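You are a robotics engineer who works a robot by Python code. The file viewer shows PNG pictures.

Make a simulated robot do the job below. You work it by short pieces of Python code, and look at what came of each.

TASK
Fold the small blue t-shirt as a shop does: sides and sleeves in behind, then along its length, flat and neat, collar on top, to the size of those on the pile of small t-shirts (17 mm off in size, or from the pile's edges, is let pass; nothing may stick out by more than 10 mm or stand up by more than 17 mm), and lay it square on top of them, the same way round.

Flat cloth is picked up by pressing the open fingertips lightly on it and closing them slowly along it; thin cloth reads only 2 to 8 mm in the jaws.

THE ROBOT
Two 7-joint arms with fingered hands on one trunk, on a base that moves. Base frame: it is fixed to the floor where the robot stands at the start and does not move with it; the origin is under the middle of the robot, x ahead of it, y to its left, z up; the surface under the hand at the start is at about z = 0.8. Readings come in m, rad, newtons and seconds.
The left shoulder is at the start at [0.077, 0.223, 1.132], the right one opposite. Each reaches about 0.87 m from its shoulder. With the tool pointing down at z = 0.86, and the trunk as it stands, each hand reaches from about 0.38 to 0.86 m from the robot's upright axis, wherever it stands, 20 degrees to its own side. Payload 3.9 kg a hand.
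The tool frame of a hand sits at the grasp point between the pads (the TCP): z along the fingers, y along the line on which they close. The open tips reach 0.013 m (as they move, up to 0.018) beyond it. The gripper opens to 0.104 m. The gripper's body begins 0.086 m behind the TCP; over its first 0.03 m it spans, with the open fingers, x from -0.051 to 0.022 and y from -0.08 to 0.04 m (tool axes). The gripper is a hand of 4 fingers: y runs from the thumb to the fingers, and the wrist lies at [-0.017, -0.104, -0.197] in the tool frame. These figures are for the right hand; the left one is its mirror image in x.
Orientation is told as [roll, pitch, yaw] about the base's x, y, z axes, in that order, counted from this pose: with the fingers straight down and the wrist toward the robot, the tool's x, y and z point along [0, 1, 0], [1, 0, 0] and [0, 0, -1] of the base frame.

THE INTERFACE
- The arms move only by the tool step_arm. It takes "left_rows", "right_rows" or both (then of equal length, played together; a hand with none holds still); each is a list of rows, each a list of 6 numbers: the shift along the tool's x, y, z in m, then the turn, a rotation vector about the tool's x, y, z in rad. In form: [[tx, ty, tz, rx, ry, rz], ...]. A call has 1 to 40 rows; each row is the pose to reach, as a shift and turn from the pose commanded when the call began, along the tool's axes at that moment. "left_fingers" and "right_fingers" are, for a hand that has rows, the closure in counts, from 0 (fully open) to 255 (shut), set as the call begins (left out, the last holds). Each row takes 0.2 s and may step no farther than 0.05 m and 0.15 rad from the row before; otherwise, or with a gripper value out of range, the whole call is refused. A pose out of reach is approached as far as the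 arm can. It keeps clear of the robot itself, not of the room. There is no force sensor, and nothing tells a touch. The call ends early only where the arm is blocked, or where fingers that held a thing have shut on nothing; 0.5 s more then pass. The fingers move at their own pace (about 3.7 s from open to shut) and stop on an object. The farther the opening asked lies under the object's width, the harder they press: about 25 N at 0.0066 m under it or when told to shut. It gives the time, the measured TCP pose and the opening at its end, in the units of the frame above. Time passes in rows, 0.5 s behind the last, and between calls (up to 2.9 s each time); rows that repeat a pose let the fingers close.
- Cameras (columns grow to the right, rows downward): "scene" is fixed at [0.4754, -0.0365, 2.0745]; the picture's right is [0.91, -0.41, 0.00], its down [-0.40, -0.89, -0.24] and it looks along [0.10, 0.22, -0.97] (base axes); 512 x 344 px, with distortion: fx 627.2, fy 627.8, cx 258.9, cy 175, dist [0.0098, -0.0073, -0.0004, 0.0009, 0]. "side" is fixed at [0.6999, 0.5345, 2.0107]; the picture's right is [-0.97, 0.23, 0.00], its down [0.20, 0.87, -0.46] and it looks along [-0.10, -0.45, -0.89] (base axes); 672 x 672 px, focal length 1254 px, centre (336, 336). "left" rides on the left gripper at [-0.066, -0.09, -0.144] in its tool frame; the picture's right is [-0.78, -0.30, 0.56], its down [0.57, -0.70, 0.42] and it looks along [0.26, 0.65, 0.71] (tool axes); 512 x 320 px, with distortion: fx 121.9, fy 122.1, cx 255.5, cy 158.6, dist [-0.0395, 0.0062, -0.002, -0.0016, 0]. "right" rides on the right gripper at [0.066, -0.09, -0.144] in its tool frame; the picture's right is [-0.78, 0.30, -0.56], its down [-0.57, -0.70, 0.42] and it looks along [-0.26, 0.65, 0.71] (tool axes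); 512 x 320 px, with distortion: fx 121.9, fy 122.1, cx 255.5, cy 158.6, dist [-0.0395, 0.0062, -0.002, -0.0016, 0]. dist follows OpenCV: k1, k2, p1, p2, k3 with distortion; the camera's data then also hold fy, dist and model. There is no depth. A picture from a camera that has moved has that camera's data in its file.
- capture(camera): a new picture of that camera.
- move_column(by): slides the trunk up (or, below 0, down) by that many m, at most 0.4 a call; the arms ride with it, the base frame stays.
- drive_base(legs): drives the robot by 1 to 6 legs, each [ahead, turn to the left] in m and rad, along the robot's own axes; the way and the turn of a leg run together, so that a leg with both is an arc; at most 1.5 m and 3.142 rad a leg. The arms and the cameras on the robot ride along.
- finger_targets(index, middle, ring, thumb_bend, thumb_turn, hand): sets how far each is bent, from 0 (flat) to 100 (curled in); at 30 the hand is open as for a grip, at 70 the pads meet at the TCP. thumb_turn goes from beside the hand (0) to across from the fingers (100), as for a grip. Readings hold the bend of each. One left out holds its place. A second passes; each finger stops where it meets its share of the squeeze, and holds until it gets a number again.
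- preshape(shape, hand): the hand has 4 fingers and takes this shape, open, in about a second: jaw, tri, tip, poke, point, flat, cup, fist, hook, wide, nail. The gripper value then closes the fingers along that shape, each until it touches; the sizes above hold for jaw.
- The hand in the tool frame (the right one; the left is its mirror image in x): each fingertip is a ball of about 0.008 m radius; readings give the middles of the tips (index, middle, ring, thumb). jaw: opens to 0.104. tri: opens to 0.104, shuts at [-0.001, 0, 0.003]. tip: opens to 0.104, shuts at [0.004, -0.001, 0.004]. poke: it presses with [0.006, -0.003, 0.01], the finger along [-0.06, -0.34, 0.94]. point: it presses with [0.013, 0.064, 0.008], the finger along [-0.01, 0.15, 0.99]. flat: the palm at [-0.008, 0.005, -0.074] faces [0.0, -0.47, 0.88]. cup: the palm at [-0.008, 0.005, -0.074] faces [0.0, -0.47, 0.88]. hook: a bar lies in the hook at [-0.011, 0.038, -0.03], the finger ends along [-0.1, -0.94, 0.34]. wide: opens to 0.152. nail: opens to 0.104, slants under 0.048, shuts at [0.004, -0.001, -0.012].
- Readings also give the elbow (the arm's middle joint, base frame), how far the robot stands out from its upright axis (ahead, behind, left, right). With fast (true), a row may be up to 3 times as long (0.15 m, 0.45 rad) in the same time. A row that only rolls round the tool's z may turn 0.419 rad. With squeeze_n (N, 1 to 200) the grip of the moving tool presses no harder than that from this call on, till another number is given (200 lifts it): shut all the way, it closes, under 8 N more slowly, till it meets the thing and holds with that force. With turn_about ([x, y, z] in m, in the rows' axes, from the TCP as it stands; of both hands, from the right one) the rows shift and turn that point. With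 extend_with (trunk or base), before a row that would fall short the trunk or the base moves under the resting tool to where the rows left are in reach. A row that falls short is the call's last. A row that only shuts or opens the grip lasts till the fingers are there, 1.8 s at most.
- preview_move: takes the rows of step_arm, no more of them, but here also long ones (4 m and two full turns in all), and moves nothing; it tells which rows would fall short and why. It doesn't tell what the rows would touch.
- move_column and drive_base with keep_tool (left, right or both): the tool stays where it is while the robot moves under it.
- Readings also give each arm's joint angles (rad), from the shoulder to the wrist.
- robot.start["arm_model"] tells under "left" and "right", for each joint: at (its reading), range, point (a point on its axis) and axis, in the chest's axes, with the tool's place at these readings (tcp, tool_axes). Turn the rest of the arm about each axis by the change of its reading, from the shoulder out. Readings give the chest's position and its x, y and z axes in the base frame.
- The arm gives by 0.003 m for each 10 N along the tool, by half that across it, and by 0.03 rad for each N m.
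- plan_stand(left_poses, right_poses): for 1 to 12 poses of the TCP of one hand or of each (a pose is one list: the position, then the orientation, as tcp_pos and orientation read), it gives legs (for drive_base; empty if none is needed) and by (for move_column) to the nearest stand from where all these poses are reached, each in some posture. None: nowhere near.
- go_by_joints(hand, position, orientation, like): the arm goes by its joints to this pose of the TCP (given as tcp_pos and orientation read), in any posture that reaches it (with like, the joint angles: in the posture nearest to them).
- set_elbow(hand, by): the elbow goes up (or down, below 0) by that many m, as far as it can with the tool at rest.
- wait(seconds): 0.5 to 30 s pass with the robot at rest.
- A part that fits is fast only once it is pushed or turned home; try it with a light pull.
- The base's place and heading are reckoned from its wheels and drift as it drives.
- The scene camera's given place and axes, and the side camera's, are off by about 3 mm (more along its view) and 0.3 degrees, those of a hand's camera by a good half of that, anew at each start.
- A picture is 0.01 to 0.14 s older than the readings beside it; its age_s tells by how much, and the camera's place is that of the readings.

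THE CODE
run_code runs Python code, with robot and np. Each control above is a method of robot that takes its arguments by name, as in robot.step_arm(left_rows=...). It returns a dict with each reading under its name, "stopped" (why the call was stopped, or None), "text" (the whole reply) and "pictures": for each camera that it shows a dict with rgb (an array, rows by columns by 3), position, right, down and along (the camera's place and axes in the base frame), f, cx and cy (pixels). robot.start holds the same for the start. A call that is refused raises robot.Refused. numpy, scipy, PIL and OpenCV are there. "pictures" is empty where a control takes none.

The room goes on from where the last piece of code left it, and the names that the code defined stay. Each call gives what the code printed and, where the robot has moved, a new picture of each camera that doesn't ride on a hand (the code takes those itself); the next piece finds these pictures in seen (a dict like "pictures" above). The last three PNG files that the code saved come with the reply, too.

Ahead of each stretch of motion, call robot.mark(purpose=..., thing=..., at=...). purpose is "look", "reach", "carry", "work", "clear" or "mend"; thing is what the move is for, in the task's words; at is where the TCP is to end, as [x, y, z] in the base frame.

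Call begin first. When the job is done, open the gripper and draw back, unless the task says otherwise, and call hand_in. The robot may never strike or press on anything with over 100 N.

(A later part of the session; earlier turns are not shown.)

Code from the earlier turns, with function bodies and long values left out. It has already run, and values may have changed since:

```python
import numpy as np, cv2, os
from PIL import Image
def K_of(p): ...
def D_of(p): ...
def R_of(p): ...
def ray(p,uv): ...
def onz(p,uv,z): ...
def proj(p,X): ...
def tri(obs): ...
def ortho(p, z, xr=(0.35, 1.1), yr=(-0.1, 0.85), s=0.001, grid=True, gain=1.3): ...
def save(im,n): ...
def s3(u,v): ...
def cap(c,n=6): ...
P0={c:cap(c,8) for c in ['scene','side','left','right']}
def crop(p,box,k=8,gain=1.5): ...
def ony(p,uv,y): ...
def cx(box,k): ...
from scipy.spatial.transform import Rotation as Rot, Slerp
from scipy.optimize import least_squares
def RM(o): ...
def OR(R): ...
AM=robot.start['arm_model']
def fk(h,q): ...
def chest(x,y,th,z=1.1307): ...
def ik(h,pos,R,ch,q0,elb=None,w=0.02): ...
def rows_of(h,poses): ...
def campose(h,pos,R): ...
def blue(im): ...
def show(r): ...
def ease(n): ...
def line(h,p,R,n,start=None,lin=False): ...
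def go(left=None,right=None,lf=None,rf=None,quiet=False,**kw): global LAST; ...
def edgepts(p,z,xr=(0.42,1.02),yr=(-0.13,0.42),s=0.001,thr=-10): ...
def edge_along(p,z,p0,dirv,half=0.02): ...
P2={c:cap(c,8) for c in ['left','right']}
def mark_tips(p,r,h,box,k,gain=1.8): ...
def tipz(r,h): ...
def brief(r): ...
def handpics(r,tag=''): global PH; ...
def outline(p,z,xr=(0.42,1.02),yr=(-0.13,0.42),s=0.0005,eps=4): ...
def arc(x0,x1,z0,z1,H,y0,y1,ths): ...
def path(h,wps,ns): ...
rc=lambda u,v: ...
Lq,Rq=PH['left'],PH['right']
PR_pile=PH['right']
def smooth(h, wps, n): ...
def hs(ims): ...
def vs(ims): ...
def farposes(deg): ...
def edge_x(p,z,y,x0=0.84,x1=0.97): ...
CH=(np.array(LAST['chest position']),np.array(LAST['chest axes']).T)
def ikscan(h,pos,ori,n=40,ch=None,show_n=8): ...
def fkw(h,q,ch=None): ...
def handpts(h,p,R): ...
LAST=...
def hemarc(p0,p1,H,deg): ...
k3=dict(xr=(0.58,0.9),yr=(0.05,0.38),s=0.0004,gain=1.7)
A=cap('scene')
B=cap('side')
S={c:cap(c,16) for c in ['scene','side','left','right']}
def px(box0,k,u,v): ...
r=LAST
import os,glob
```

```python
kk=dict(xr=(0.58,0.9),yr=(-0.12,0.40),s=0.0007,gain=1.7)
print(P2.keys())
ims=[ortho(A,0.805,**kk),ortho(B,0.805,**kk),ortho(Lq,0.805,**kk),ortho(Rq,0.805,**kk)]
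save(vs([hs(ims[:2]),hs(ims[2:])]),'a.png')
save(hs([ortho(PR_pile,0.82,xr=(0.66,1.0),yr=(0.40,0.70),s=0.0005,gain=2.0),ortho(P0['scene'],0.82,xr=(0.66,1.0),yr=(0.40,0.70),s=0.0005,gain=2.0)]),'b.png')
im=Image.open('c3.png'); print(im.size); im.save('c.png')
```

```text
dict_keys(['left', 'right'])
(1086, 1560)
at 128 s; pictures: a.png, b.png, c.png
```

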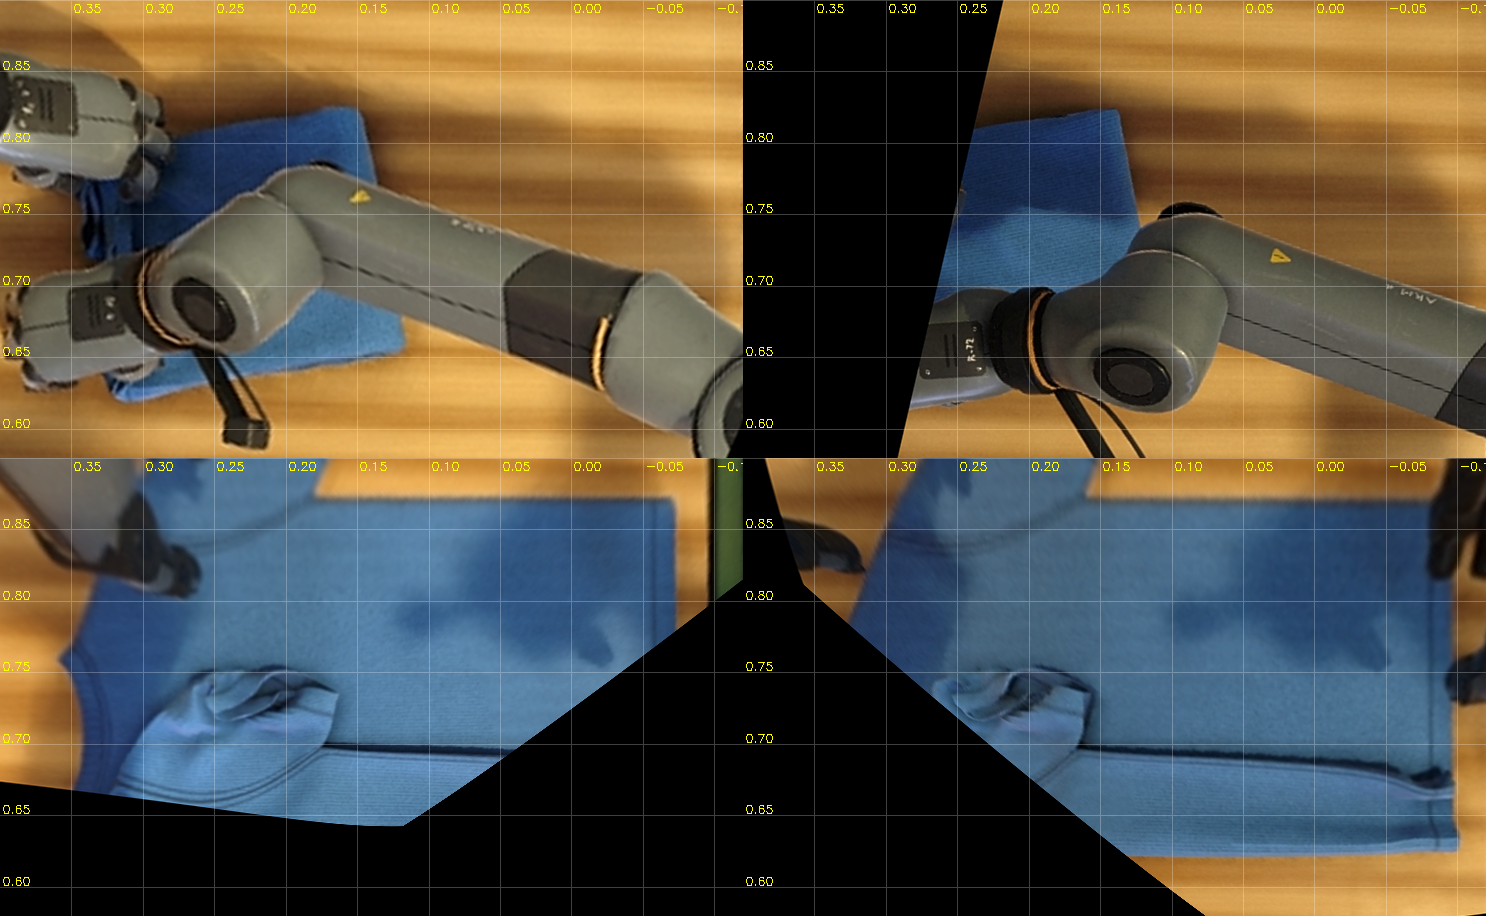

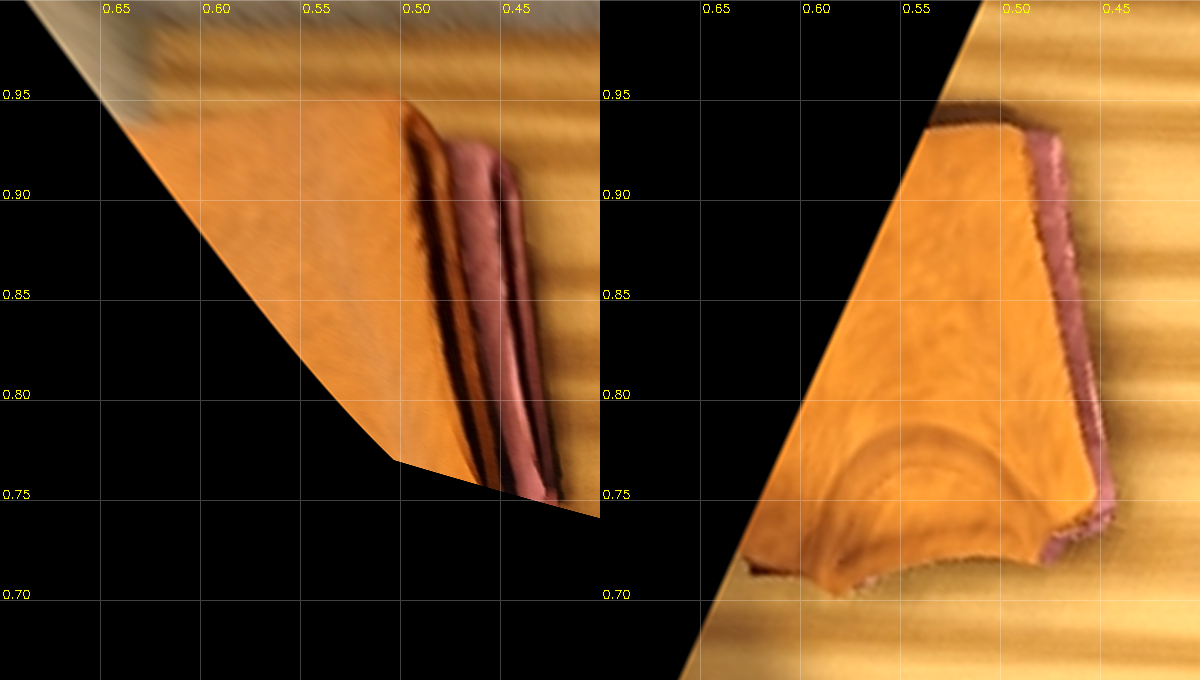

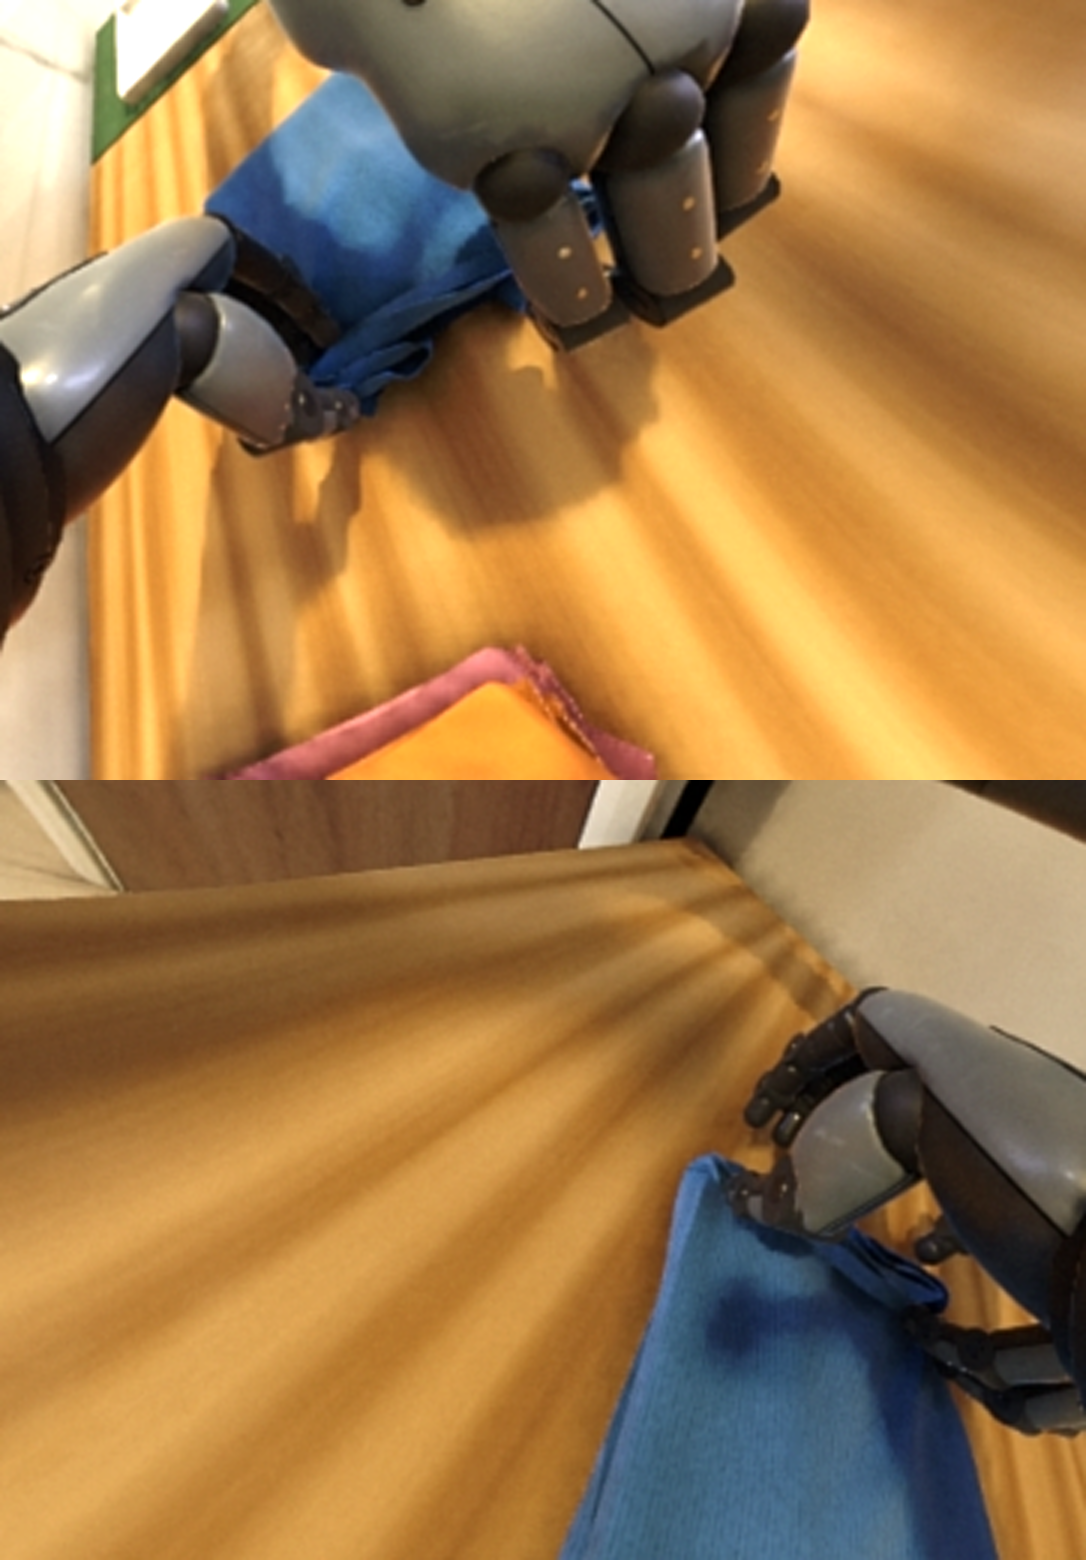

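```python
rgL=np.array(AM['left']['range'])
def ikm(h,pos,R,q0,ch=None,wm=0.05):
    c,C=ch or CH; pl=C.T@(np.array(pos)-c); Rl=C.T@R; rg=np.array(AM[h]['range'])
    def f(q):
        p,Q,pts=fk(h,q); m=np.minimum(q-rg[:,0],rg[:,1]-q)
        return np.concatenate([(p-pl)*30,Rot.from_matrix(Q@Rl.T).as_rotvec()*10,(q-q0)*0.02,wm*np.exp(-3*m)])
    s=least_squares(f,np.clip(q0,rg[:,0]+0.031,rg[:,1]-0.031),bounds=(rg[:,0]+0.03,rg[:,1]-0.03))
    p,Q,pts=fk(h,s.x); return s.x,np.linalg.norm(p-pl),np.linalg.norm(Rot.from_matrix(Q@Rl.T).as_rotvec()),pts@C.T+c
def track(h,wps,q0,n=6,ch=None):
    q=np.array(q0,float); rg=np.array(AM[h]['range'])
    for i,(p,o) in enumerate(wps):
        pp,oo=wps[max(i-1,0)]
        for s in np.arange(1,n+1)/n:
            q,e,er,pts=ikm(h,np.array(pp)+(np.array(p)-pp)*s,RM(np.array(oo)+(np.array(o)-oo)*s),q,ch)
        print(p,o,'e %.3f %.3f'%(e,er),'m %.2f'%np.minimum(q-rg[:,0],rg[:,1]-q).min(),np.round(q,2),'elb',np.round(pts[3],2),'wr',np.round(pts[5],2))
    return q
wps=[((0.74,0.14,0.88),(0,0,1.75)),((0.74,0.14,0.812),(0,-0.1,1.75)),((0.735,0.16,0.82),(0,0.45,1.75)),((0.735,0.16,0.82),(0,-0.2,1.75)),((0.715,0.27,0.96),(0,0,1.75)),((0.705,0.32,1.05),(0,0,1.75)),((0.70,0.34,1.09),(0,0,1.4)),((0.69,0.45,1.09),(0,0,0.7)),((0.70,0.53,1.07),(0,0,0.17)),((0.78,0.545,0.98),(0,0,0.17)),((0.88,0.565,0.88),(0,0.1,0.17)),((0.92,0.57,0.85),(0,0.1,0.17)),((0.93,0.57,0.845),(0,0.4,0.17)),((0.93,0.63,0.84),(0,0,0.17)),((0.74,0.60,0.84),(0,0,0.17))]
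track('left',wps,[1.59,0.33,-1.78,0.99,-1.59,1.81,-0.47])
print(np.round(np.array(AM['left']['point']),3)); print(np.round(np.array(AM['left']['axis']),2))
```

```text
(0.74, 0.14, 0.88) (0, 0, 1.75) e 0.000 0.000 m 0.37 [ 1.9   0.4  -2.09  1.13 -1.18  1.64 -0.52] elb [0.56 0.27 1.24] wr [0.74 0.03 1.08]
(0.74, 0.14, 0.812) (0, -0.1, 1.75) e 0.000 0.000 m 0.33 [ 1.74  0.24 -2.1   0.94 -1.27  1.67 -0.52] elb [0.56 0.24 1.18] wr [0.75 0.02 1.  ]
(0.735, 0.16, 0.82) (0, 0.45, 1.75) e 0.000 0.000 m 0.72 [ 1.61  0.8  -1.81  1.45 -1.41  1.29 -0.49] elb [0.55 0.4  1.19] wr [0.72 0.15 1.04]
(0.735, 0.16, 0.82) (0, -0.2, 1.75) e 0.000 0.000 m 0.28 [ 1.76  0.23 -2.15  0.95 -1.27  1.73 -0.52] elb [0.56 0.24 1.18] wr [0.74 0.02 0.99]
(0.715, 0.27, 0.96) (0, 0, 1.75) e 0.000 0.000 m 0.35 [ 2.07  0.88 -2.12  1.54 -1.3   1.66 -0.6 ] elb [0.51 0.39 1.3 ] wr [0.72 0.16 1.16]
(0.705, 0.32, 1.05) (0, 0, 1.75) e 0.000 0.000 m 0.24 [ 2.27  1.06 -2.2   1.59 -1.29  1.76 -0.77] elb [0.46 0.43 1.35] wr [0.71 0.21 1.25]
(0.7, 0.34, 1.09) (0, 0, 1.4) e 0.000 0.000 m 0.27 [ 2.36  1.25 -2.13  1.73 -1.46  1.73 -1.1 ] elb [0.42 0.47 1.35] wr [0.67 0.24 1.29]
(0.69, 0.45, 1.09) (0, 0, 0.7) e 0.000 0.000 m 0.55 [ 2.04  1.87 -1.74  1.95 -1.76  1.46 -2.  ] elb [0.3  0.57 1.25] wr [0.6  0.4  1.29]
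(0.7, 0.53, 1.07) (0, 0, 0.17) e 0.000 0.000 m 0.10 [ 1.77  2.05 -1.67  1.75 -1.43  1.03 -2.9 ] elb [0.26 0.57 1.23] wr [0.59 0.53 1.27]
(0.78, 0.545, 0.98) (0, 0, 0.17) e 0.000 0.000 m 0.08 [ 1.21  1.76 -1.32  1.49 -1.43  0.82 -2.92] elb [0.34 0.57 1.21] wr [0.67 0.54 1.18]
(0.88, 0.565, 0.88) (0, 0.1, 0.17) e 0.018 0.071 m 0.03 [ 1.11  1.29 -1.23  0.97 -1.57  0.85 -2.97] elb [0.44 0.54 1.14] wr [0.78 0.54 1.08]
(0.92, 0.57, 0.85) (0, 0.1, 0.17) e 0.031 0.111 m 0.03 [ 1.14  1.16 -1.3   0.8  -1.57  0.78 -2.97] elb [0.47 0.51 1.13] wr [0.8  0.53 1.05]
(0.93, 0.57, 0.845) (0, 0.4, 0.17) e 0.066 0.201 m 0.03 [ 1.22  1.04 -1.33  0.65 -1.57  1.05 -2.97] elb [0.5  0.49 1.13] wr [0.83 0.51 1.07]
(0.93, 0.63, 0.84) (0, 0, 0.17) e 0.046 0.162 m 0.03 [ 1.09  1.2  -1.33  0.79 -1.57  0.61 -2.97] elb [0.46 0.52 1.12] wr [0.79 0.56 1.03]
(0.74, 0.6, 0.84) (0, 0, 0.17) e 0.006 0.028 m 0.03 [ 0.31  1.65 -0.64  1.45 -1.56  0.6  -2.97] elb [0.31 0.59 1.15] wr [0.63 0.59 1.04]
[[ 0.07   0.154  0.   ]
 [ 0.077  0.223  0.001]
 [ 0.094  0.303 -0.026]
 [ 0.159  0.492 -0.071]
 [ 0.237  0.462  0.005]
 [ 0.388  0.401  0.181]
 [ 0.421  0.401  0.137]]
[[ 0.   -0.96 -0.3 ]
 [ 0.94 -0.1   0.32]
 [-0.2  -0.93  0.31]
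 [ 0.57 -0.37 -0.73]
 [-0.55  0.49 -0.68]
 [-0.4  -0.86 -0.31]
 [-0.6  -0.    0.8 ]]
at 128 s; pictures: none, as the robot has not moved
```

```python
for dz in (-0.15,-0.08,0,0.08,0.16,0.24):
    ch=(CH[0]+[0,0,dz],CH[1])
    for pitch in (-0.1,0.2):
        s=''
        for yaw in (1.2,1.4,1.6,1.75):
            best=None
            for q0 in ([1.84,0.36,-2.06,1.51,1.86,-1.48,2.6],[1.42,0.58,-1.68,1.79,1.03,-1.79,2.61],[1.0,0.58,-1.2,1.79,0.8,-1.79,2.61]):
                q,e,er,pts=ikm('left',(0.735,0.14,0.812),RM((0,pitch,yaw)),np.array(q0),ch)
                m=np.minimum(q-rgL[:,0],rgL[:,1]-q).min()
                sc_=m-e*50-er*10
                if best is None or sc_>best[0]: best=(sc_,m,e,er,q)
            s+=' | %.2f m%.2f e%.0f/%.2f'%(yaw,best[1],best[2]*1000,best[3])
        print(dz,pitch,s,np.round(best[4],2))
```

```text
-0.15 -0.1  | 1.20 m0.37 e0/0.00 | 1.40 m0.31 e0/0.00 | 1.60 m0.26 e0/0.00 | 1.75 m0.21 e0/0.00 [ 2.27  0.28 -2.22  1.45  2.32 -1.61  2.79]
-0.15 0.2  | 1.20 m0.47 e0/0.00 | 1.40 m0.35 e0/0.00 | 1.60 m0.26 e0/0.00 | 1.75 m0.21 e0/0.00 [ 2.31  0.51 -2.19  1.65  2.31 -1.35  2.8 ]
-0.08 -0.1  | 1.20 m0.27 e0/0.00 | 1.40 m0.23 e0/0.00 | 1.60 m0.19 e0/0.00 | 1.75 m0.16 e0/0.00 [ 2.16  0.2  -2.26  1.42  2.28 -1.51  2.84]
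-0.08 0.2  | 1.20 m0.38 e0/0.00 | 1.40 m0.27 e0/0.00 | 1.60 m0.21 e0/0.00 | 1.75 m0.17 e0/0.00 [ 2.22  0.41 -2.26  1.64  2.29 -1.21  2.83]
0 -0.1  | 1.20 m0.24 e0/0.00 | 1.40 m0.15 e0/0.00 | 1.60 m0.13 e0/0.00 | 1.75 m0.11 e0/0.00 [ 1.99  0.1  -2.3   1.33  2.22 -1.44  2.89]
0 0.2  | 1.20 m0.35 e0/0.00 | 1.40 m0.22 e0/0.00 | 1.60 m0.15 e0/0.00 | 1.75 m0.13 e0/0.00 [ 2.09  0.28 -2.33  1.58  2.26 -1.08  2.87]
0.08 -0.1  | 1.20 m0.25 e0/0.00 | 1.40 m0.17 e0/0.00 | 1.60 m0.08 e0/0.00 | 1.75 m0.07 e0/0.00 [ 1.75  0.03 -2.29  1.16  2.07 -1.43  2.93]
0.08 0.2  | 1.20 m0.38 e0/0.00 | 1.40 m0.29 e0/0.00 | 1.60 m0.16 e0/0.00 | 1.75 m0.09 e0/0.00 [ 0.97  0.42 -1.21  1.46  0.95 -1.89  2.91]
0.16 -0.1  | 1.20 m0.33 e0/0.00 | 1.40 m0.25 e0/0.00 | 1.60 m0.20 e0/0.00 | 1.75 m0.17 e0/0.00 [ 1.03  0.03 -1.45  0.8   0.92 -1.84  2.81]
0.16 0.2  | 1.20 m0.45 e0/0.00 | 1.40 m0.37 e0/0.00 | 1.60 m0.28 e0/0.00 | 1.75 m0.21 e0/0.00 [ 0.79  0.24 -1.11  1.19  0.66 -1.8   2.76]
0.24 -0.1  | 1.20 m0.46 e0/0.00 | 1.40 m0.33 e0/0.00 | 1.60 m0.16 e7/0.01 | 1.75 m0.17 e16/0.03 [ 1.08 -0.23 -2.13  0.36  1.54 -1.48  2.75]
0.24 0.2  | 1.20 m0.57 e0/0.00 | 1.40 m0.47 e0/0.00 | 1.60 m0.37 e0/0.00 | 1.75 m0.30 e0/0.00 [ 0.79  0.07 -1.19  0.8   0.63 -1.55  2.7 ]
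at 128 s; pictures: none, as the robot has not moved
```

```python
def family(h,pos,ori,ch=None,n=60,branch=-1,minm=0.06):
    ch=ch or CH; rg=np.array(AM[h]['range']); rng=np.random.default_rng(1); out=[]
    for i in range(n):
        q0=rng.uniform(rg[:,0]*0.85,rg[:,1]*0.85); q0[5]=branch*abs(q0[5])
        q,e,er,pts=ik(h,pos,RM(ori),ch,q0)
        m=min((q-rg[:,0]).min(),(rg[:,1]-q).min())
        if e<0.002 and er<0.01 and np.sign(q[5])==branch and m>minm: out.append((pts[3][2],m,q,pts[3]))
    out.sort(key=lambda a:a[0]); print(h,pos,ori,len(out)); last=-1
    for z,m,q,el in out:
        if z-last>0.035: print('   m %.2f'%m,np.round(q,2),'elbow',np.round(el,2)); last=z
family('left',(0.73,0.535,1.05),(0,0,0.17))
family('left',(0.73,0.535,1.05),(0,-0.35,0.17))
family('left',(0.80,0.55,0.98),(0,0,0.17))
family('left',(0.92,0.57,0.85),(0,0.1,0.17))
family('left',(0.64,0.2,0.812),(0,-0.1,0.6))
family('left',(0.68,0.16,0.812),(0,-0.1,1.0))
```

```text
left (0.73, 0.535, 1.05) (0, 0, 0.17) 37
   m 0.12 [ 0.47  0.78  0.33  1.94  0.68 -1.89  0.25] elbow [0.41 0.5  0.97]
   m 0.34 [ 0.31  1.1   0.25  1.96  0.98 -1.67  0.44] elbow [0.35 0.56 1.03]
   m 0.14 [ 1.28 -0.03  1.09  1.74 -0.65 -1.87 -0.78] elbow [0.55 0.25 1.06]
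   m 0.26 [ 1.46 -0.08  1.3   1.71 -0.84 -1.75 -0.9 ] elbow [0.56 0.23 1.11]
   m 0.31 [ 1.63 -0.09  1.48  1.7  -0.98 -1.64 -0.99] elbow [0.56 0.21 1.15]
   m 0.55 [-0.09  1.74  0.26  1.96  1.43 -1.13  0.64] elbow [0.28 0.59 1.19]
   m 0.45 [-0.7   1.88  0.78  1.92  1.51 -1.    0.65] elbow [0.27 0.57 1.23]
   m 0.51 [ 0.49  2.04 -0.48  2.01  1.62 -0.88  0.65] elbow [0.27 0.56 1.26]
   m 0.45 [ 2.18  0.08  2.11  1.65 -1.47 -1.17 -1.16] elbow [0.52 0.21 1.3 ]
   m 0.25 [ 2.35  0.22  2.31  1.64 -1.67 -0.98 -1.16] elbow [0.49 0.23 1.35]
left (0.73, 0.535, 1.05) (0, -0.35, 0.17) 42
   m 0.30 [ 0.46  0.35  0.53  2.14  0.32 -1.71 -0.07] elbow [0.42 0.4  0.91]
   m 0.33 [ 0.15  0.78  0.41  2.18  0.65 -1.46  0.32] elbow [0.32 0.51 0.94]
   m 0.33 [-0.02  1.04  0.39  2.19  0.79 -1.28  0.5 ] elbow [0.28 0.56 0.99]
   m 0.33 [-0.14  1.2   0.41  2.19  0.85 -1.15  0.6 ] elbow [0.26 0.58 1.04]
   m 0.33 [-0.25  1.32  0.44  2.18  0.89 -1.04  0.68] elbow [0.24 0.58 1.07]
   m 0.34 [-0.45  1.47  0.54  2.18  0.93 -0.9   0.79] elbow [0.23 0.59 1.12]
   m 0.25 [ 1.49  2.18 -1.68  2.26  0.89 -0.55  1.08] elbow [0.22 0.57 1.24]
   m 0.27 [ 0.91  2.22 -1.17  2.25  0.86 -0.41  1.25] elbow [0.22 0.55 1.27]
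   m 0.13 [ 0.26  2.44 -0.76  2.06 -0.04 -0.05  2.36] elbow [0.25 0.5  1.34]
   m 0.14 [ 2.57  0.43  2.42  1.89 -1.28 -0.78 -1.79] elbow [0.44 0.28 1.4 ]
left (0.8, 0.55, 0.98) (0, 0, 0.17) 40
   m 0.25 [ 0.71  0.36  0.49  1.6   0.15 -1.75 -0.16] elbow [0.48 0.39 0.95]
   m 0.29 [ 0.97  0.11  0.83  1.53 -0.27 -1.72 -0.48] elbow [0.52 0.31 0.99]
   m 0.59 [ 0.42  1.09 -0.02  1.71  0.91 -1.41  0.41] elbow [0.37 0.55 1.03]
   m 0.37 [ 1.35 -0.03  1.32  1.47 -0.71 -1.54 -0.79] elbow [0.56 0.25 1.07]
   m 0.77 [ 0.47  1.45 -0.34  1.74  1.18 -1.14  0.57] elbow [0.35 0.58 1.12]
   m 0.76 [ 0.62  1.59 -0.58  1.76  1.29 -1.01  0.62] elbow [0.34 0.58 1.16]
   m 0.74 [ 0.92  1.69 -0.97  1.78  1.36 -0.9   0.65] elbow [0.34 0.58 1.19]
   m 0.72 [ 1.5   1.73 -1.65  1.79  1.42 -0.78  0.68] elbow [0.35 0.57 1.23]
   m 0.27 [-0.88  2.28  0.59  1.64  1.74 -0.58  0.62] elbow [0.36 0.53 1.28]
left (0.92, 0.57, 0.85) (0, 0.1, 0.17) 41
   m 0.61 [ 0.97  0.62 -0.01  0.64  0.51 -1.15 -0.05] elbow [0.52 0.42 1.04]
   m 0.75 [ 1.02  0.93 -0.83  0.78  1.2  -0.97  0.19] elbow [0.5  0.48 1.08]
   m 0.23 [ 1.43  0.49  2.23  0.27 -1.67 -0.89 -0.4 ] elbow [0.55 0.39 1.12]
left (0.64, 0.2, 0.812) (0, -0.1, 0.6) 28
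   m 0.30 [-0.07  0.04 -0.69  2.09 -0.72 -1.7   1.05] elbow [0.26 0.3  0.84]
   m 0.08 [ 0.26  0.52 -0.94  2.19 -0.25 -1.92  1.53] elbow [0.35 0.42 0.88]
   m 0.06 [ 0.48  0.73 -1.12  2.25  0.02 -1.95  1.81] elbow [0.41 0.46 0.94]
   m 0.10 [ 0.71  0.87 -1.31  2.3   0.22 -1.91  2.03] elbow [0.44 0.48 0.99]
   m 0.16 [ 1.11  0.97 -1.66  2.35  0.47 -1.78  2.32] elbow [0.49 0.48 1.08]
left (0.68, 0.16, 0.812) (0, -0.1, 1.0) 3
   m 0.07 [ 0.2  -0.16 -0.64  1.7  -0.81 -1.93  1.4 ] elbow [0.33 0.23 0.86]
at 128 s; pictures: none, as the robot has not moved
```

```python
q_now=np.array(LAST['left_joint angles'])
for dz in (0.14,0.17,0.19,0.21):
    ch=(CH[0]+[0,0,dz],CH[1]); print('dz',dz)
    wps=[((0.785,0.375,0.92),(0,0.15,-1.49)),((0.76,0.25,0.93),(0,0.1,0.1)),((0.735,0.15,0.88),(0,0.0,1.75)),((0.736,0.14,0.812),(0,-0.08,1.75)),((0.734,0.165,0.82),(0,0.3,1.75)),((0.734,0.17,0.815),(0,0.0,1.75)),((0.725,0.22,0.92),(0,0,1.7)),((0.715,0.30,1.03),(0,0,1.5)),((0.72,0.40,1.08),(0,-0.2,0.8)),((0.73,0.535,1.06),(0,-0.3,0.17))]
    track('left',wps,q_now,ch=ch)
```

```text
dz 0.14
(0.785, 0.375, 0.92) (0, 0.15, -1.49) e 0.000 0.000 m 0.75 [ 0.83  1.03 -0.86  1.37  1.75 -1.26 -1.16] elb [0.45 0.51 1.2 ] wr [0.8  0.45 1.13]
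(0.76, 0.25, 0.93) (0, 0.1, 0.1) e 0.000 0.000 m 0.56 [ 0.58  0.91 -0.9   1.96  0.52 -1.31  1.16] elb [0.42 0.5  1.13] wr [0.67 0.26 1.14]
(0.735, 0.15, 0.88) (0, 0.0, 1.75) e 0.000 0.000 m 0.03 [ 1.15  0.37 -1.42  1.34  1.13 -1.94  2.97] elb [0.54 0.32 1.17] wr [0.74 0.04 1.08]
(0.736, 0.14, 0.812) (0, -0.08, 1.75) e 0.000 0.000 m 0.10 [ 1.12  0.13 -1.56  0.97  1.1  -1.83  2.9 ] elb [0.53 0.26 1.14] wr [0.74 0.02 1.  ]
(0.734, 0.165, 0.82) (0, 0.3, 1.75) e 0.000 0.000 m 0.20 [ 0.73  0.4  -1.04  1.43  0.7  -1.8   2.75] elb [0.48 0.36 1.08] wr [0.73 0.12 1.04]
(0.734, 0.17, 0.815) (0, 0.0, 1.75) e 0.000 0.000 m 0.13 [ 0.97  0.29 -1.35  1.19  0.89 -1.88  2.87] elb [0.52 0.32 1.12] wr [0.74 0.06 1.01]
(0.725, 0.22, 0.92) (0, 0, 1.7) e 0.000 0.000 m 0.03 [ 1.22  0.67 -1.49  1.67  1.22 -1.91  2.97] elb [0.54 0.4  1.22] wr [0.72 0.11 1.12]
(0.715, 0.3, 1.03) (0, 0, 1.5) e 0.000 0.000 m 0.21 [ 1.88  1.01 -2.03  2.05  1.53 -1.56  2.79] elb [0.51 0.44 1.41] wr [0.69 0.2  1.23]
(0.72, 0.4, 1.08) (0, -0.2, 0.8) e 0.000 0.000 m 0.14 [ 1.6   1.59 -1.88  2.37  0.71 -1.46  2.1 ] elb [0.39 0.56 1.37] wr [0.61 0.31 1.25]
(0.73, 0.535, 1.06) (0, -0.3, 0.17) e 0.000 0.000 m 0.41 [ 1.11  2.01 -1.7   2.11  0.15 -0.36  1.75] elb [0.26 0.57 1.37] wr [0.57 0.52 1.22]
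dz 0.17
(0.785, 0.375, 0.92) (0, 0.15, -1.49) e 0.000 0.000 m 0.76 [ 0.79  0.97 -0.84  1.31  1.7  -1.24 -1.2 ] elb [0.46 0.5  1.21] wr [0.8  0.45 1.13]
(0.76, 0.25, 0.93) (0, 0.1, 0.1) e 0.000 0.000 m 0.62 [ 0.5   0.82 -0.85  1.89  0.43 -1.29  1.11] elb [0.41 0.49 1.13] wr [0.67 0.26 1.14]
(0.735, 0.15, 0.88) (0, 0.0, 1.75) e 0.000 0.000 m 0.04 [ 1.14  0.32 -1.48  1.26  1.12 -1.87  2.96] elb [0.54 0.31 1.19] wr [0.74 0.04 1.08]
(0.736, 0.14, 0.812) (0, -0.08, 1.75) e 0.000 0.000 m 0.20 [ 1.01  0.01 -1.44  0.76  0.89 -1.8   2.8 ] elb [0.5  0.24 1.14] wr [0.74 0.02 1.  ]
(0.734, 0.165, 0.82) (0, 0.3, 1.75) e 0.000 0.000 m 0.23 [ 0.65  0.3  -0.96  1.31  0.54 -1.77  2.66] elb [0.46 0.34 1.09] wr [0.73 0.12 1.04]
(0.734, 0.17, 0.815) (0, 0.0, 1.75) e 0.000 0.000 m 0.14 [ 0.84  0.18 -1.21  1.03  0.65 -1.87  2.75] elb [0.49 0.29 1.12] wr [0.74 0.06 1.01]
(0.725, 0.22, 0.92) (0, 0, 1.7) e 0.000 0.000 m 0.03 [ 1.2   0.63 -1.54  1.61  1.2  -1.85  2.97] elb [0.54 0.39 1.24] wr [0.72 0.11 1.12]
(0.715, 0.3, 1.03) (0, 0, 1.5) e 0.000 0.000 m 0.19 [ 1.72  1.01 -1.94  2.03  1.42 -1.6   2.82] elb [0.51 0.45 1.4 ] wr [0.69 0.2  1.23]
(0.72, 0.4, 1.08) (0, -0.2, 0.8) e 0.000 0.000 m 0.17 [ 1.49  1.55 -1.85  2.34  0.63 -1.45  2.14] elb [0.39 0.56 1.38] wr [0.61 0.31 1.25]
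(0.73, 0.535, 1.06) (0, -0.3, 0.17) e 0.000 0.000 m 0.47 [ 1.02  1.96 -1.68  2.04 -0.06 -0.34  1.96] elb [0.28 0.58 1.39] wr [0.57 0.52 1.22]
dz 0.19
(0.785, 0.375, 0.92) (0, 0.15, -1.49) e 0.000 0.000 m 0.77 [ 0.76  0.93 -0.83  1.27  1.67 -1.23 -1.23] elb [0.46 0.49 1.22] wr [0.8  0.45 1.13]
(0.76, 0.25, 0.93) (0, 0.1, 0.1) e 0.000 0.000 m 0.67 [ 0.44  0.76 -0.82  1.84  0.37 -1.27  1.07] elb [0.4  0.47 1.13] wr [0.67 0.26 1.14]
(0.735, 0.15, 0.88) (0, 0.0, 1.75) e 0.000 0.000 m 0.08 [ 1.06  0.28 -1.43  1.19  1.02 -1.87  2.92] elb [0.53 0.3  1.19] wr [0.74 0.04 1.08]
(0.736, 0.14, 0.812) (0, -0.08, 1.75) e 0.000 0.000 m 0.26 [ 1.   -0.09 -1.46  0.57  0.88 -1.72  2.74] elb [0.49 0.21 1.16] wr [0.74 0.02 1.  ]
(0.734, 0.165, 0.82) (0, 0.3, 1.75) e 0.000 0.000 m 0.27 [ 0.59  0.22 -0.88  1.22  0.42 -1.74  2.6 ] elb [0.45 0.32 1.1 ] wr [0.73 0.12 1.04]
(0.734, 0.17, 0.815) (0, 0.0, 1.75) e 0.000 0.000 m 0.17 [ 0.74  0.03 -0.99  0.86  0.34 -1.84  2.62] elb [0.47 0.26 1.12] wr [0.74 0.06 1.01]
(0.725, 0.22, 0.92) (0, 0, 1.7) e 0.000 0.000 m 0.05 [ 1.13  0.6  -1.5   1.56  1.12 -1.85  2.95] elb [0.53 0.39 1.24] wr [0.72 0.11 1.12]
(0.715, 0.3, 1.03) (0, 0, 1.5) e 0.000 0.000 m 0.18 [ 1.61  1.01 -1.87  2.01  1.35 -1.63  2.82] elb [0.52 0.45 1.39] wr [0.69 0.2  1.23]
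(0.72, 0.4, 1.08) (0, -0.2, 0.8) e 0.000 0.000 m 0.19 [ 1.41  1.52 -1.83  2.32  0.59 -1.44  2.17] elb [0.4  0.55 1.39] wr [0.61 0.31 1.25]
(0.73, 0.535, 1.06) (0, -0.3, 0.17) e 0.000 0.000 m 0.52 [ 0.94  1.92 -1.65  1.99 -0.19 -0.34  2.08] elb [0.29 0.58 1.4 ] wr [0.57 0.52 1.22]
dz 0.21
(0.785, 0.375, 0.92) (0, 0.15, -1.49) e 0.000 0.000 m 0.78 [ 0.74  0.88 -0.81  1.21  1.64 -1.23 -1.26] elb [0.46 0.49 1.22] wr [0.8  0.45 1.13]
(0.76, 0.25, 0.93) (0, 0.1, 0.1) e 0.000 0.000 m 0.73 [ 0.4   0.7  -0.78  1.79  0.31 -1.24  1.02] elb [0.39 0.46 1.14] wr [0.67 0.26 1.14]
(0.735, 0.15, 0.88) (0, 0.0, 1.75) e 0.000 0.000 m 0.08 [ 0.64 -0.19 -0.53  0.85 -0.23 -1.93  2.39] elb [0.44 0.21 1.13] wr [0.74 0.04 1.08]
(0.736, 0.14, 0.812) (0, -0.08, 1.75) e 0.003 0.005 m 0.18 [ 1.12 -0.22 -2.04  0.37  1.51 -1.53  2.72] elb [0.48 0.17 1.19] wr [0.74 0.02 1.  ]
(0.734, 0.165, 0.82) (0, 0.3, 1.75) e 0.000 0.000 m 0.32 [ 0.58  0.17 -0.86  1.13  0.37 -1.69  2.57] elb [0.44 0.31 1.11] wr [0.73 0.12 1.04]
(0.734, 0.17, 0.815) (0, 0.0, 1.75) e 0.000 0.000 m 0.25 [ 0.75 -0.01 -1.01  0.73  0.35 -1.76  2.61] elb [0.47 0.25 1.14] wr [0.74 0.06 1.01]
(0.725, 0.22, 0.92) (0, 0, 1.7) e 0.000 0.000 m 0.07 [ 0.42 -0.25 -0.24  1.17 -0.68 -1.94  2.01] elb [0.39 0.21 1.1 ] wr [0.72 0.11 1.12]
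(0.715, 0.3, 1.03) (0, 0, 1.5) e 0.000 0.000 m 0.07 [ 0.35 -0.28 -0.08  1.6  -0.93 -1.94  1.42] elb [0.38 0.21 1.09] wr [0.69 0.2  1.23]
(0.72, 0.4, 1.08) (0, -0.2, 0.8) e 0.000 0.000 m 0.40 [ 0.12  0.11 -0.14  2.04 -0.56 -1.61  0.81] elb [0.32 0.33 1.06] wr [0.61 0.31 1.25]
(0.73, 0.535, 1.06) (0, -0.3, 0.17) e 0.000 0.000 m 0.47 [-0.15  0.62  0.19  2.04  0.44 -1.    0.28] elb [0.24 0.47 1.11] wr [0.57 0.52 1.22]
at 128 s; pictures: none, as the robot has not moved
```

```python
for z in (0.81,0.82,0.83): print(z,onz(S['left'],(280.3,173.3),z))
RL=RM((0,0.15,-1.45))
robot.mark(purpose='work',thing='small blue t-shirt (pat the hem corner flat)',at=[0.767,0.360,0.8155])
L=smooth('left',[((0.769,0.349,0.865),RL,5),((0.768,0.351,0.842),RL,7),((0.767,0.359,0.823),RL,10),((0.767,0.360,0.8155),RL,12),((0.767,0.360,0.8155),RL,13)],13)
R_=line('right',(0.67,0.05,0.91),RM((0,-0.15,1.6)),13)
r=go(L,R_); brief(r)
handpics(r)
```

```text
0.81 [0.7702 0.3359 0.81  ]
0.82 [0.768  0.3396 0.82  ]
0.83 [0.7658 0.3434 0.83  ]
left tcp [0.7674 0.3589 0.8185] err mm [ 0.4 -1.1  3. ] ori [0.004, 0.148, -1.452] open 0.0212 bend [61.0, 62.0, 61.0, 62.0, 100.0] elbow [0.429, 0.4949, 0.9899]
right tcp [0.6698 0.0499 0.9105] err mm [-0.2 -0.1  0.5] ori [0.003, -0.154, 1.606] open 0.0227 bend [61.0, 61.0, 61.0, 61.0, 100.0] elbow [0.482, -0.3479, 1.1449]
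stopped None t 132.1 chest [0.1885, 0.0777, 1.1327] out [0.64, 0.24, 0.49, 0.5]
l cmd [0.767  0.36   0.8155] err [ 0.4 -1.1  3. ] ori [0.004, 0.148, -1.452] op 0.0212 tips y,z [[19.0, 18.8, 19.7, -19.6], [3.6, 3.8, 0.2, 3.0]]
r cmd [0.67 0.05 0.91] err [-0.2 -0.1  0.5] ori [0.003, -0.154, 1.606] op 0.0227 tips y,z [[18.7, 19.1, 19.6, -20.5], [4.4, 3.9, -0.4, 2.8]]
at 132 s; pictures: scene, side, h.png
```

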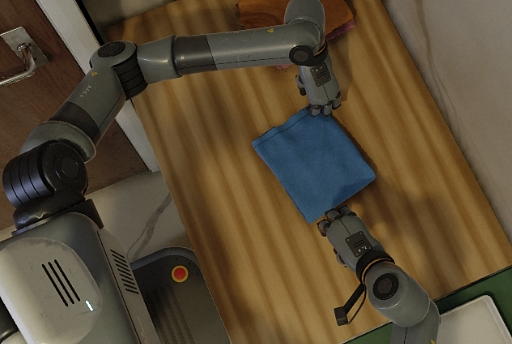

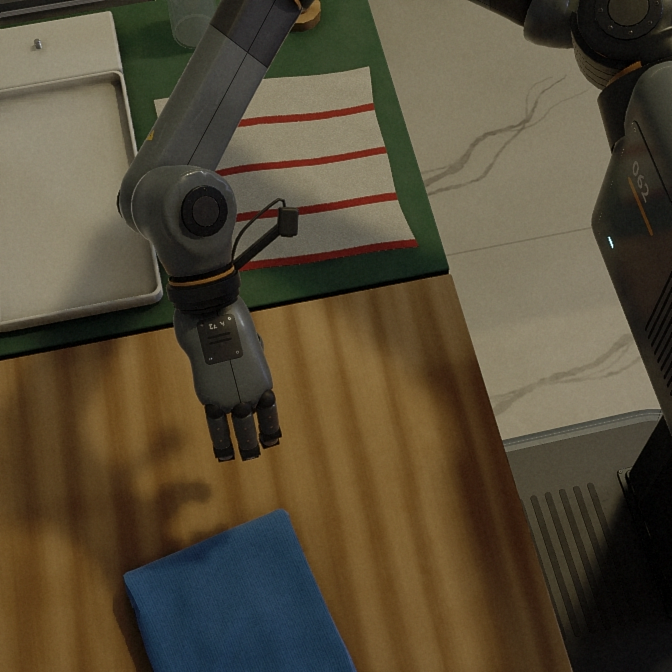

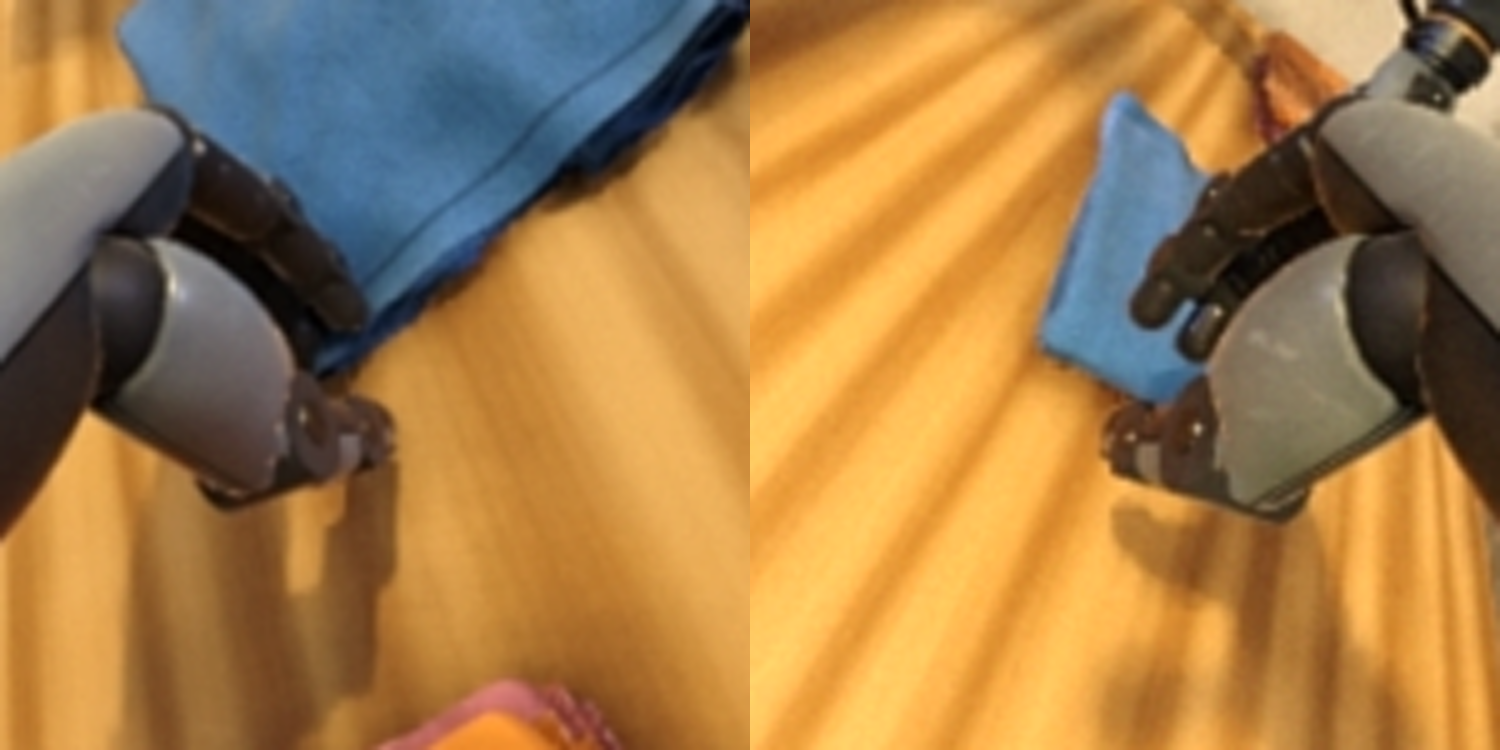

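```python
S={c:cap(c,12) for c in ['scene','side','left','right']}
save(crop(S['left'],(245,80,385,195),9,2.6),'a.png')
save(hs([ortho(S['scene'],0.812,**k3),ortho(S['left'],0.806,**{**k3,'gain':2.3})]),'b.png')
q_now=np.array(LAST['left_joint angles']); print(q_now)
wps=[((0.767,0.36,0.86),(0,0.15,-1.45)),((0.722,0.232,0.815),(0,0,-1.39)),((0.75,0.26,0.815),(0,0,-2.17)),((0.775,0.29,0.815),(0,0,-2.96))]
track('left',wps,q_now)
wps=[((0.767,0.36,0.86),(0,0.15,-1.45)),((0.722,0.232,0.815),(0,0,-0.6)),((0.75,0.26,0.815),(0,0,-1.4)),((0.775,0.29,0.815),(0,0,-2.17)),((0.69,0.275,0.815),(0,-0.1,0.17)),((0.71,0.275,0.815),(0,0.35,0.17))]
track('left',wps,q_now)
wps=[((0.767,0.36,0.86),(0,0.15,-1.45)),((0.722,0.232,0.815),(0,0,0.17)),((0.75,0.26,0.815),(0,0,-0.6)),((0.775,0.29,0.815),(0,0,-1.4)),((0.69,0.275,0.815),(0,-0.1,0.17))]
track('left',wps,q_now)
for y0 in (-1.39,-0.6,0.17):
    poses=[(np.array([0.767,0.36,0.86]),RL),(np.array([0.722,0.232,0.85]),RM((0,0,y0))),(np.array([0.722,0.232,0.815]),RM((0,0,y0))),(np.array([0.75,0.26,0.815]),RM((0,0,y0-0.785))),(np.array([0.775,0.29,0.815]),RM((0,0,y0-1.57))),(np.array([0.74,0.28,0.86]),RM((0,0,(y0-1.4)/2))),(np.array([0.69,0.275,0.86]),RM((0,-0.1,0.17))),(np.array([0.69,0.275,0.812]),RM((0,-0.1,0.17)))]
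    print(y0,robot.preview_move(left_rows=rows_of('left',poses))['text'][:600])
```

```text
[ 0.576  0.85  -0.374  1.552  1.417 -1.539 -1.005]
(0.767, 0.36, 0.86) (0, 0.15, -1.45) e 0.000 0.000 m 0.73 [ 0.89  1.2  -0.85  1.6   1.83 -1.28 -0.98] elb [0.44 0.54 1.1 ] wr [0.77 0.44 1.07]
(0.722, 0.232, 0.815) (0, 0, -1.39) e 0.000 0.000 m 0.62 [ 0.81  1.16 -0.96  1.89  1.72 -0.94 -0.69] elb [0.43 0.53 1.07] wr [0.72 0.34 1.01]
(0.75, 0.26, 0.815) (0, 0, -2.17) e 0.000 0.000 m 0.55 [ 1.12  0.92 -1.14  1.35  2.08 -1.46 -1.62] elb [0.51 0.47 1.09] wr [0.82 0.34 1.01]
(0.775, 0.29, 0.815) (0, 0, -2.96) e 0.000 0.000 m 0.26 [ 1.48  0.61 -1.72  0.86  2.28 -1.75 -2.51] elb [0.56 0.36 1.14] wr [0.88 0.29 1.01]
(0.767, 0.36, 0.86) (0, 0.15, -1.45) e 0.000 0.000 m 0.73 [ 0.89  1.2  -0.85  1.6   1.83 -1.28 -0.98] elb [0.44 0.54 1.1 ] wr [0.77 0.44 1.07]
(0.722, 0.232, 0.815) (0, 0, -0.6) e 0.000 0.000 m 0.37 [ 0.5   1.13 -0.82  2.14  0.82 -0.93  0.49] elb [0.39 0.54 1.03] wr [0.65 0.3  1.01]
(0.75, 0.26, 0.815) (0, 0, -1.4) e 0.000 0.000 m 0.77 [ 0.69  1.03 -0.73  1.74  1.66 -1.13 -0.8 ] elb [0.43 0.52 1.04] wr [0.75 0.37 1.01]
(0.775, 0.29, 0.815) (0, 0, -2.17) e 0.000 0.000 m 0.48 [ 1.17  0.87 -1.17  1.15  2.1  -1.53 -1.74] elb [0.52 0.45 1.1 ] wr [0.85 0.37 1.01]
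(0.69, 0.275, 0.815) (0, -0.1, 0.17) e 0.000 0.000 m 0.24 [ 0.18  0.93 -0.7   2.28  0.11 -1.37  1.22] elb [0.33 0.52 0.95] wr [0.57 0.27 1.  ]
(0.71, 0.275, 0.815) (0, 0.35, 0.17) e 0.000 0.000 m 0.46 [ 0.64  1.06 -0.84  2.06  0.89 -1.46  1.18] elb [0.42 0.53 1.03] wr [0.68 0.29 1.04]
(0.767, 0.36, 0.86) (0, 0.15, -1.45) e 0.000 0.000 m 0.73 [ 0.89  1.2  -0.85  1.6   1.83 -1.28 -0.98] elb [0.44 0.54 1.1 ] wr [0.77 0.44 1.07]
(0.722, 0.232, 0.815) (0, 0, 0.17) e 0.000 0.000 m 0.37 [ 0.47  0.89 -0.86  2.14  0.31 -1.45  1.29] elb [0.4  0.5  0.97] wr [0.62 0.23 1.01]
(0.75, 0.26, 0.815) (0, 0, -0.6) e 0.000 0.000 m 0.48 [ 0.43  1.03 -0.65  2.03  0.9  -1.    0.29] elb [0.38 0.53 1.  ] wr [0.67 0.33 1.01]
(0.775, 0.29, 0.815) (0, 0, -1.4) e 0.000 0.000 m 0.79 [ 0.7   0.98 -0.66  1.59  1.68 -1.22 -0.91] elb [0.44 0.51 1.03] wr [0.77 0.4  1.01]
(0.69, 0.275, 0.815) (0, -0.1, 0.17) e 0.000 0.000 m 0.28 [ 0.01  0.53 -0.49  2.23 -0.07 -1.43  0.84] elb [0.29 0.43 0.88] wr [0.57 0.27 1.  ]
-1.39 every row is in reach
left fingertips at the last pose, as now bent (base frame): [[0.711, 0.27, 0.81], [0.707, 0.289, 0.81], [0.704, 0.309, 0.814], [0.671, 0.271, 0.807]]
-0.6 every row is in reach
left fingertips at the last pose, as now bent (base frame): [[0.711, 0.27, 0.81], [0.707, 0.289, 0.81], [0.704, 0.309, 0.814], [0.671, 0.271, 0.807]]
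0.17 every row is in reach
left fingertips at the last pose, as now bent (base frame): [[0.711, 0.27, 0.81], [0.707, 0.289, 0.81], [0.704, 0.309, 0.814], [0.671, 0.271, 0.807]]
at 132 s; pictures: scene, side, a.png, b.png
```

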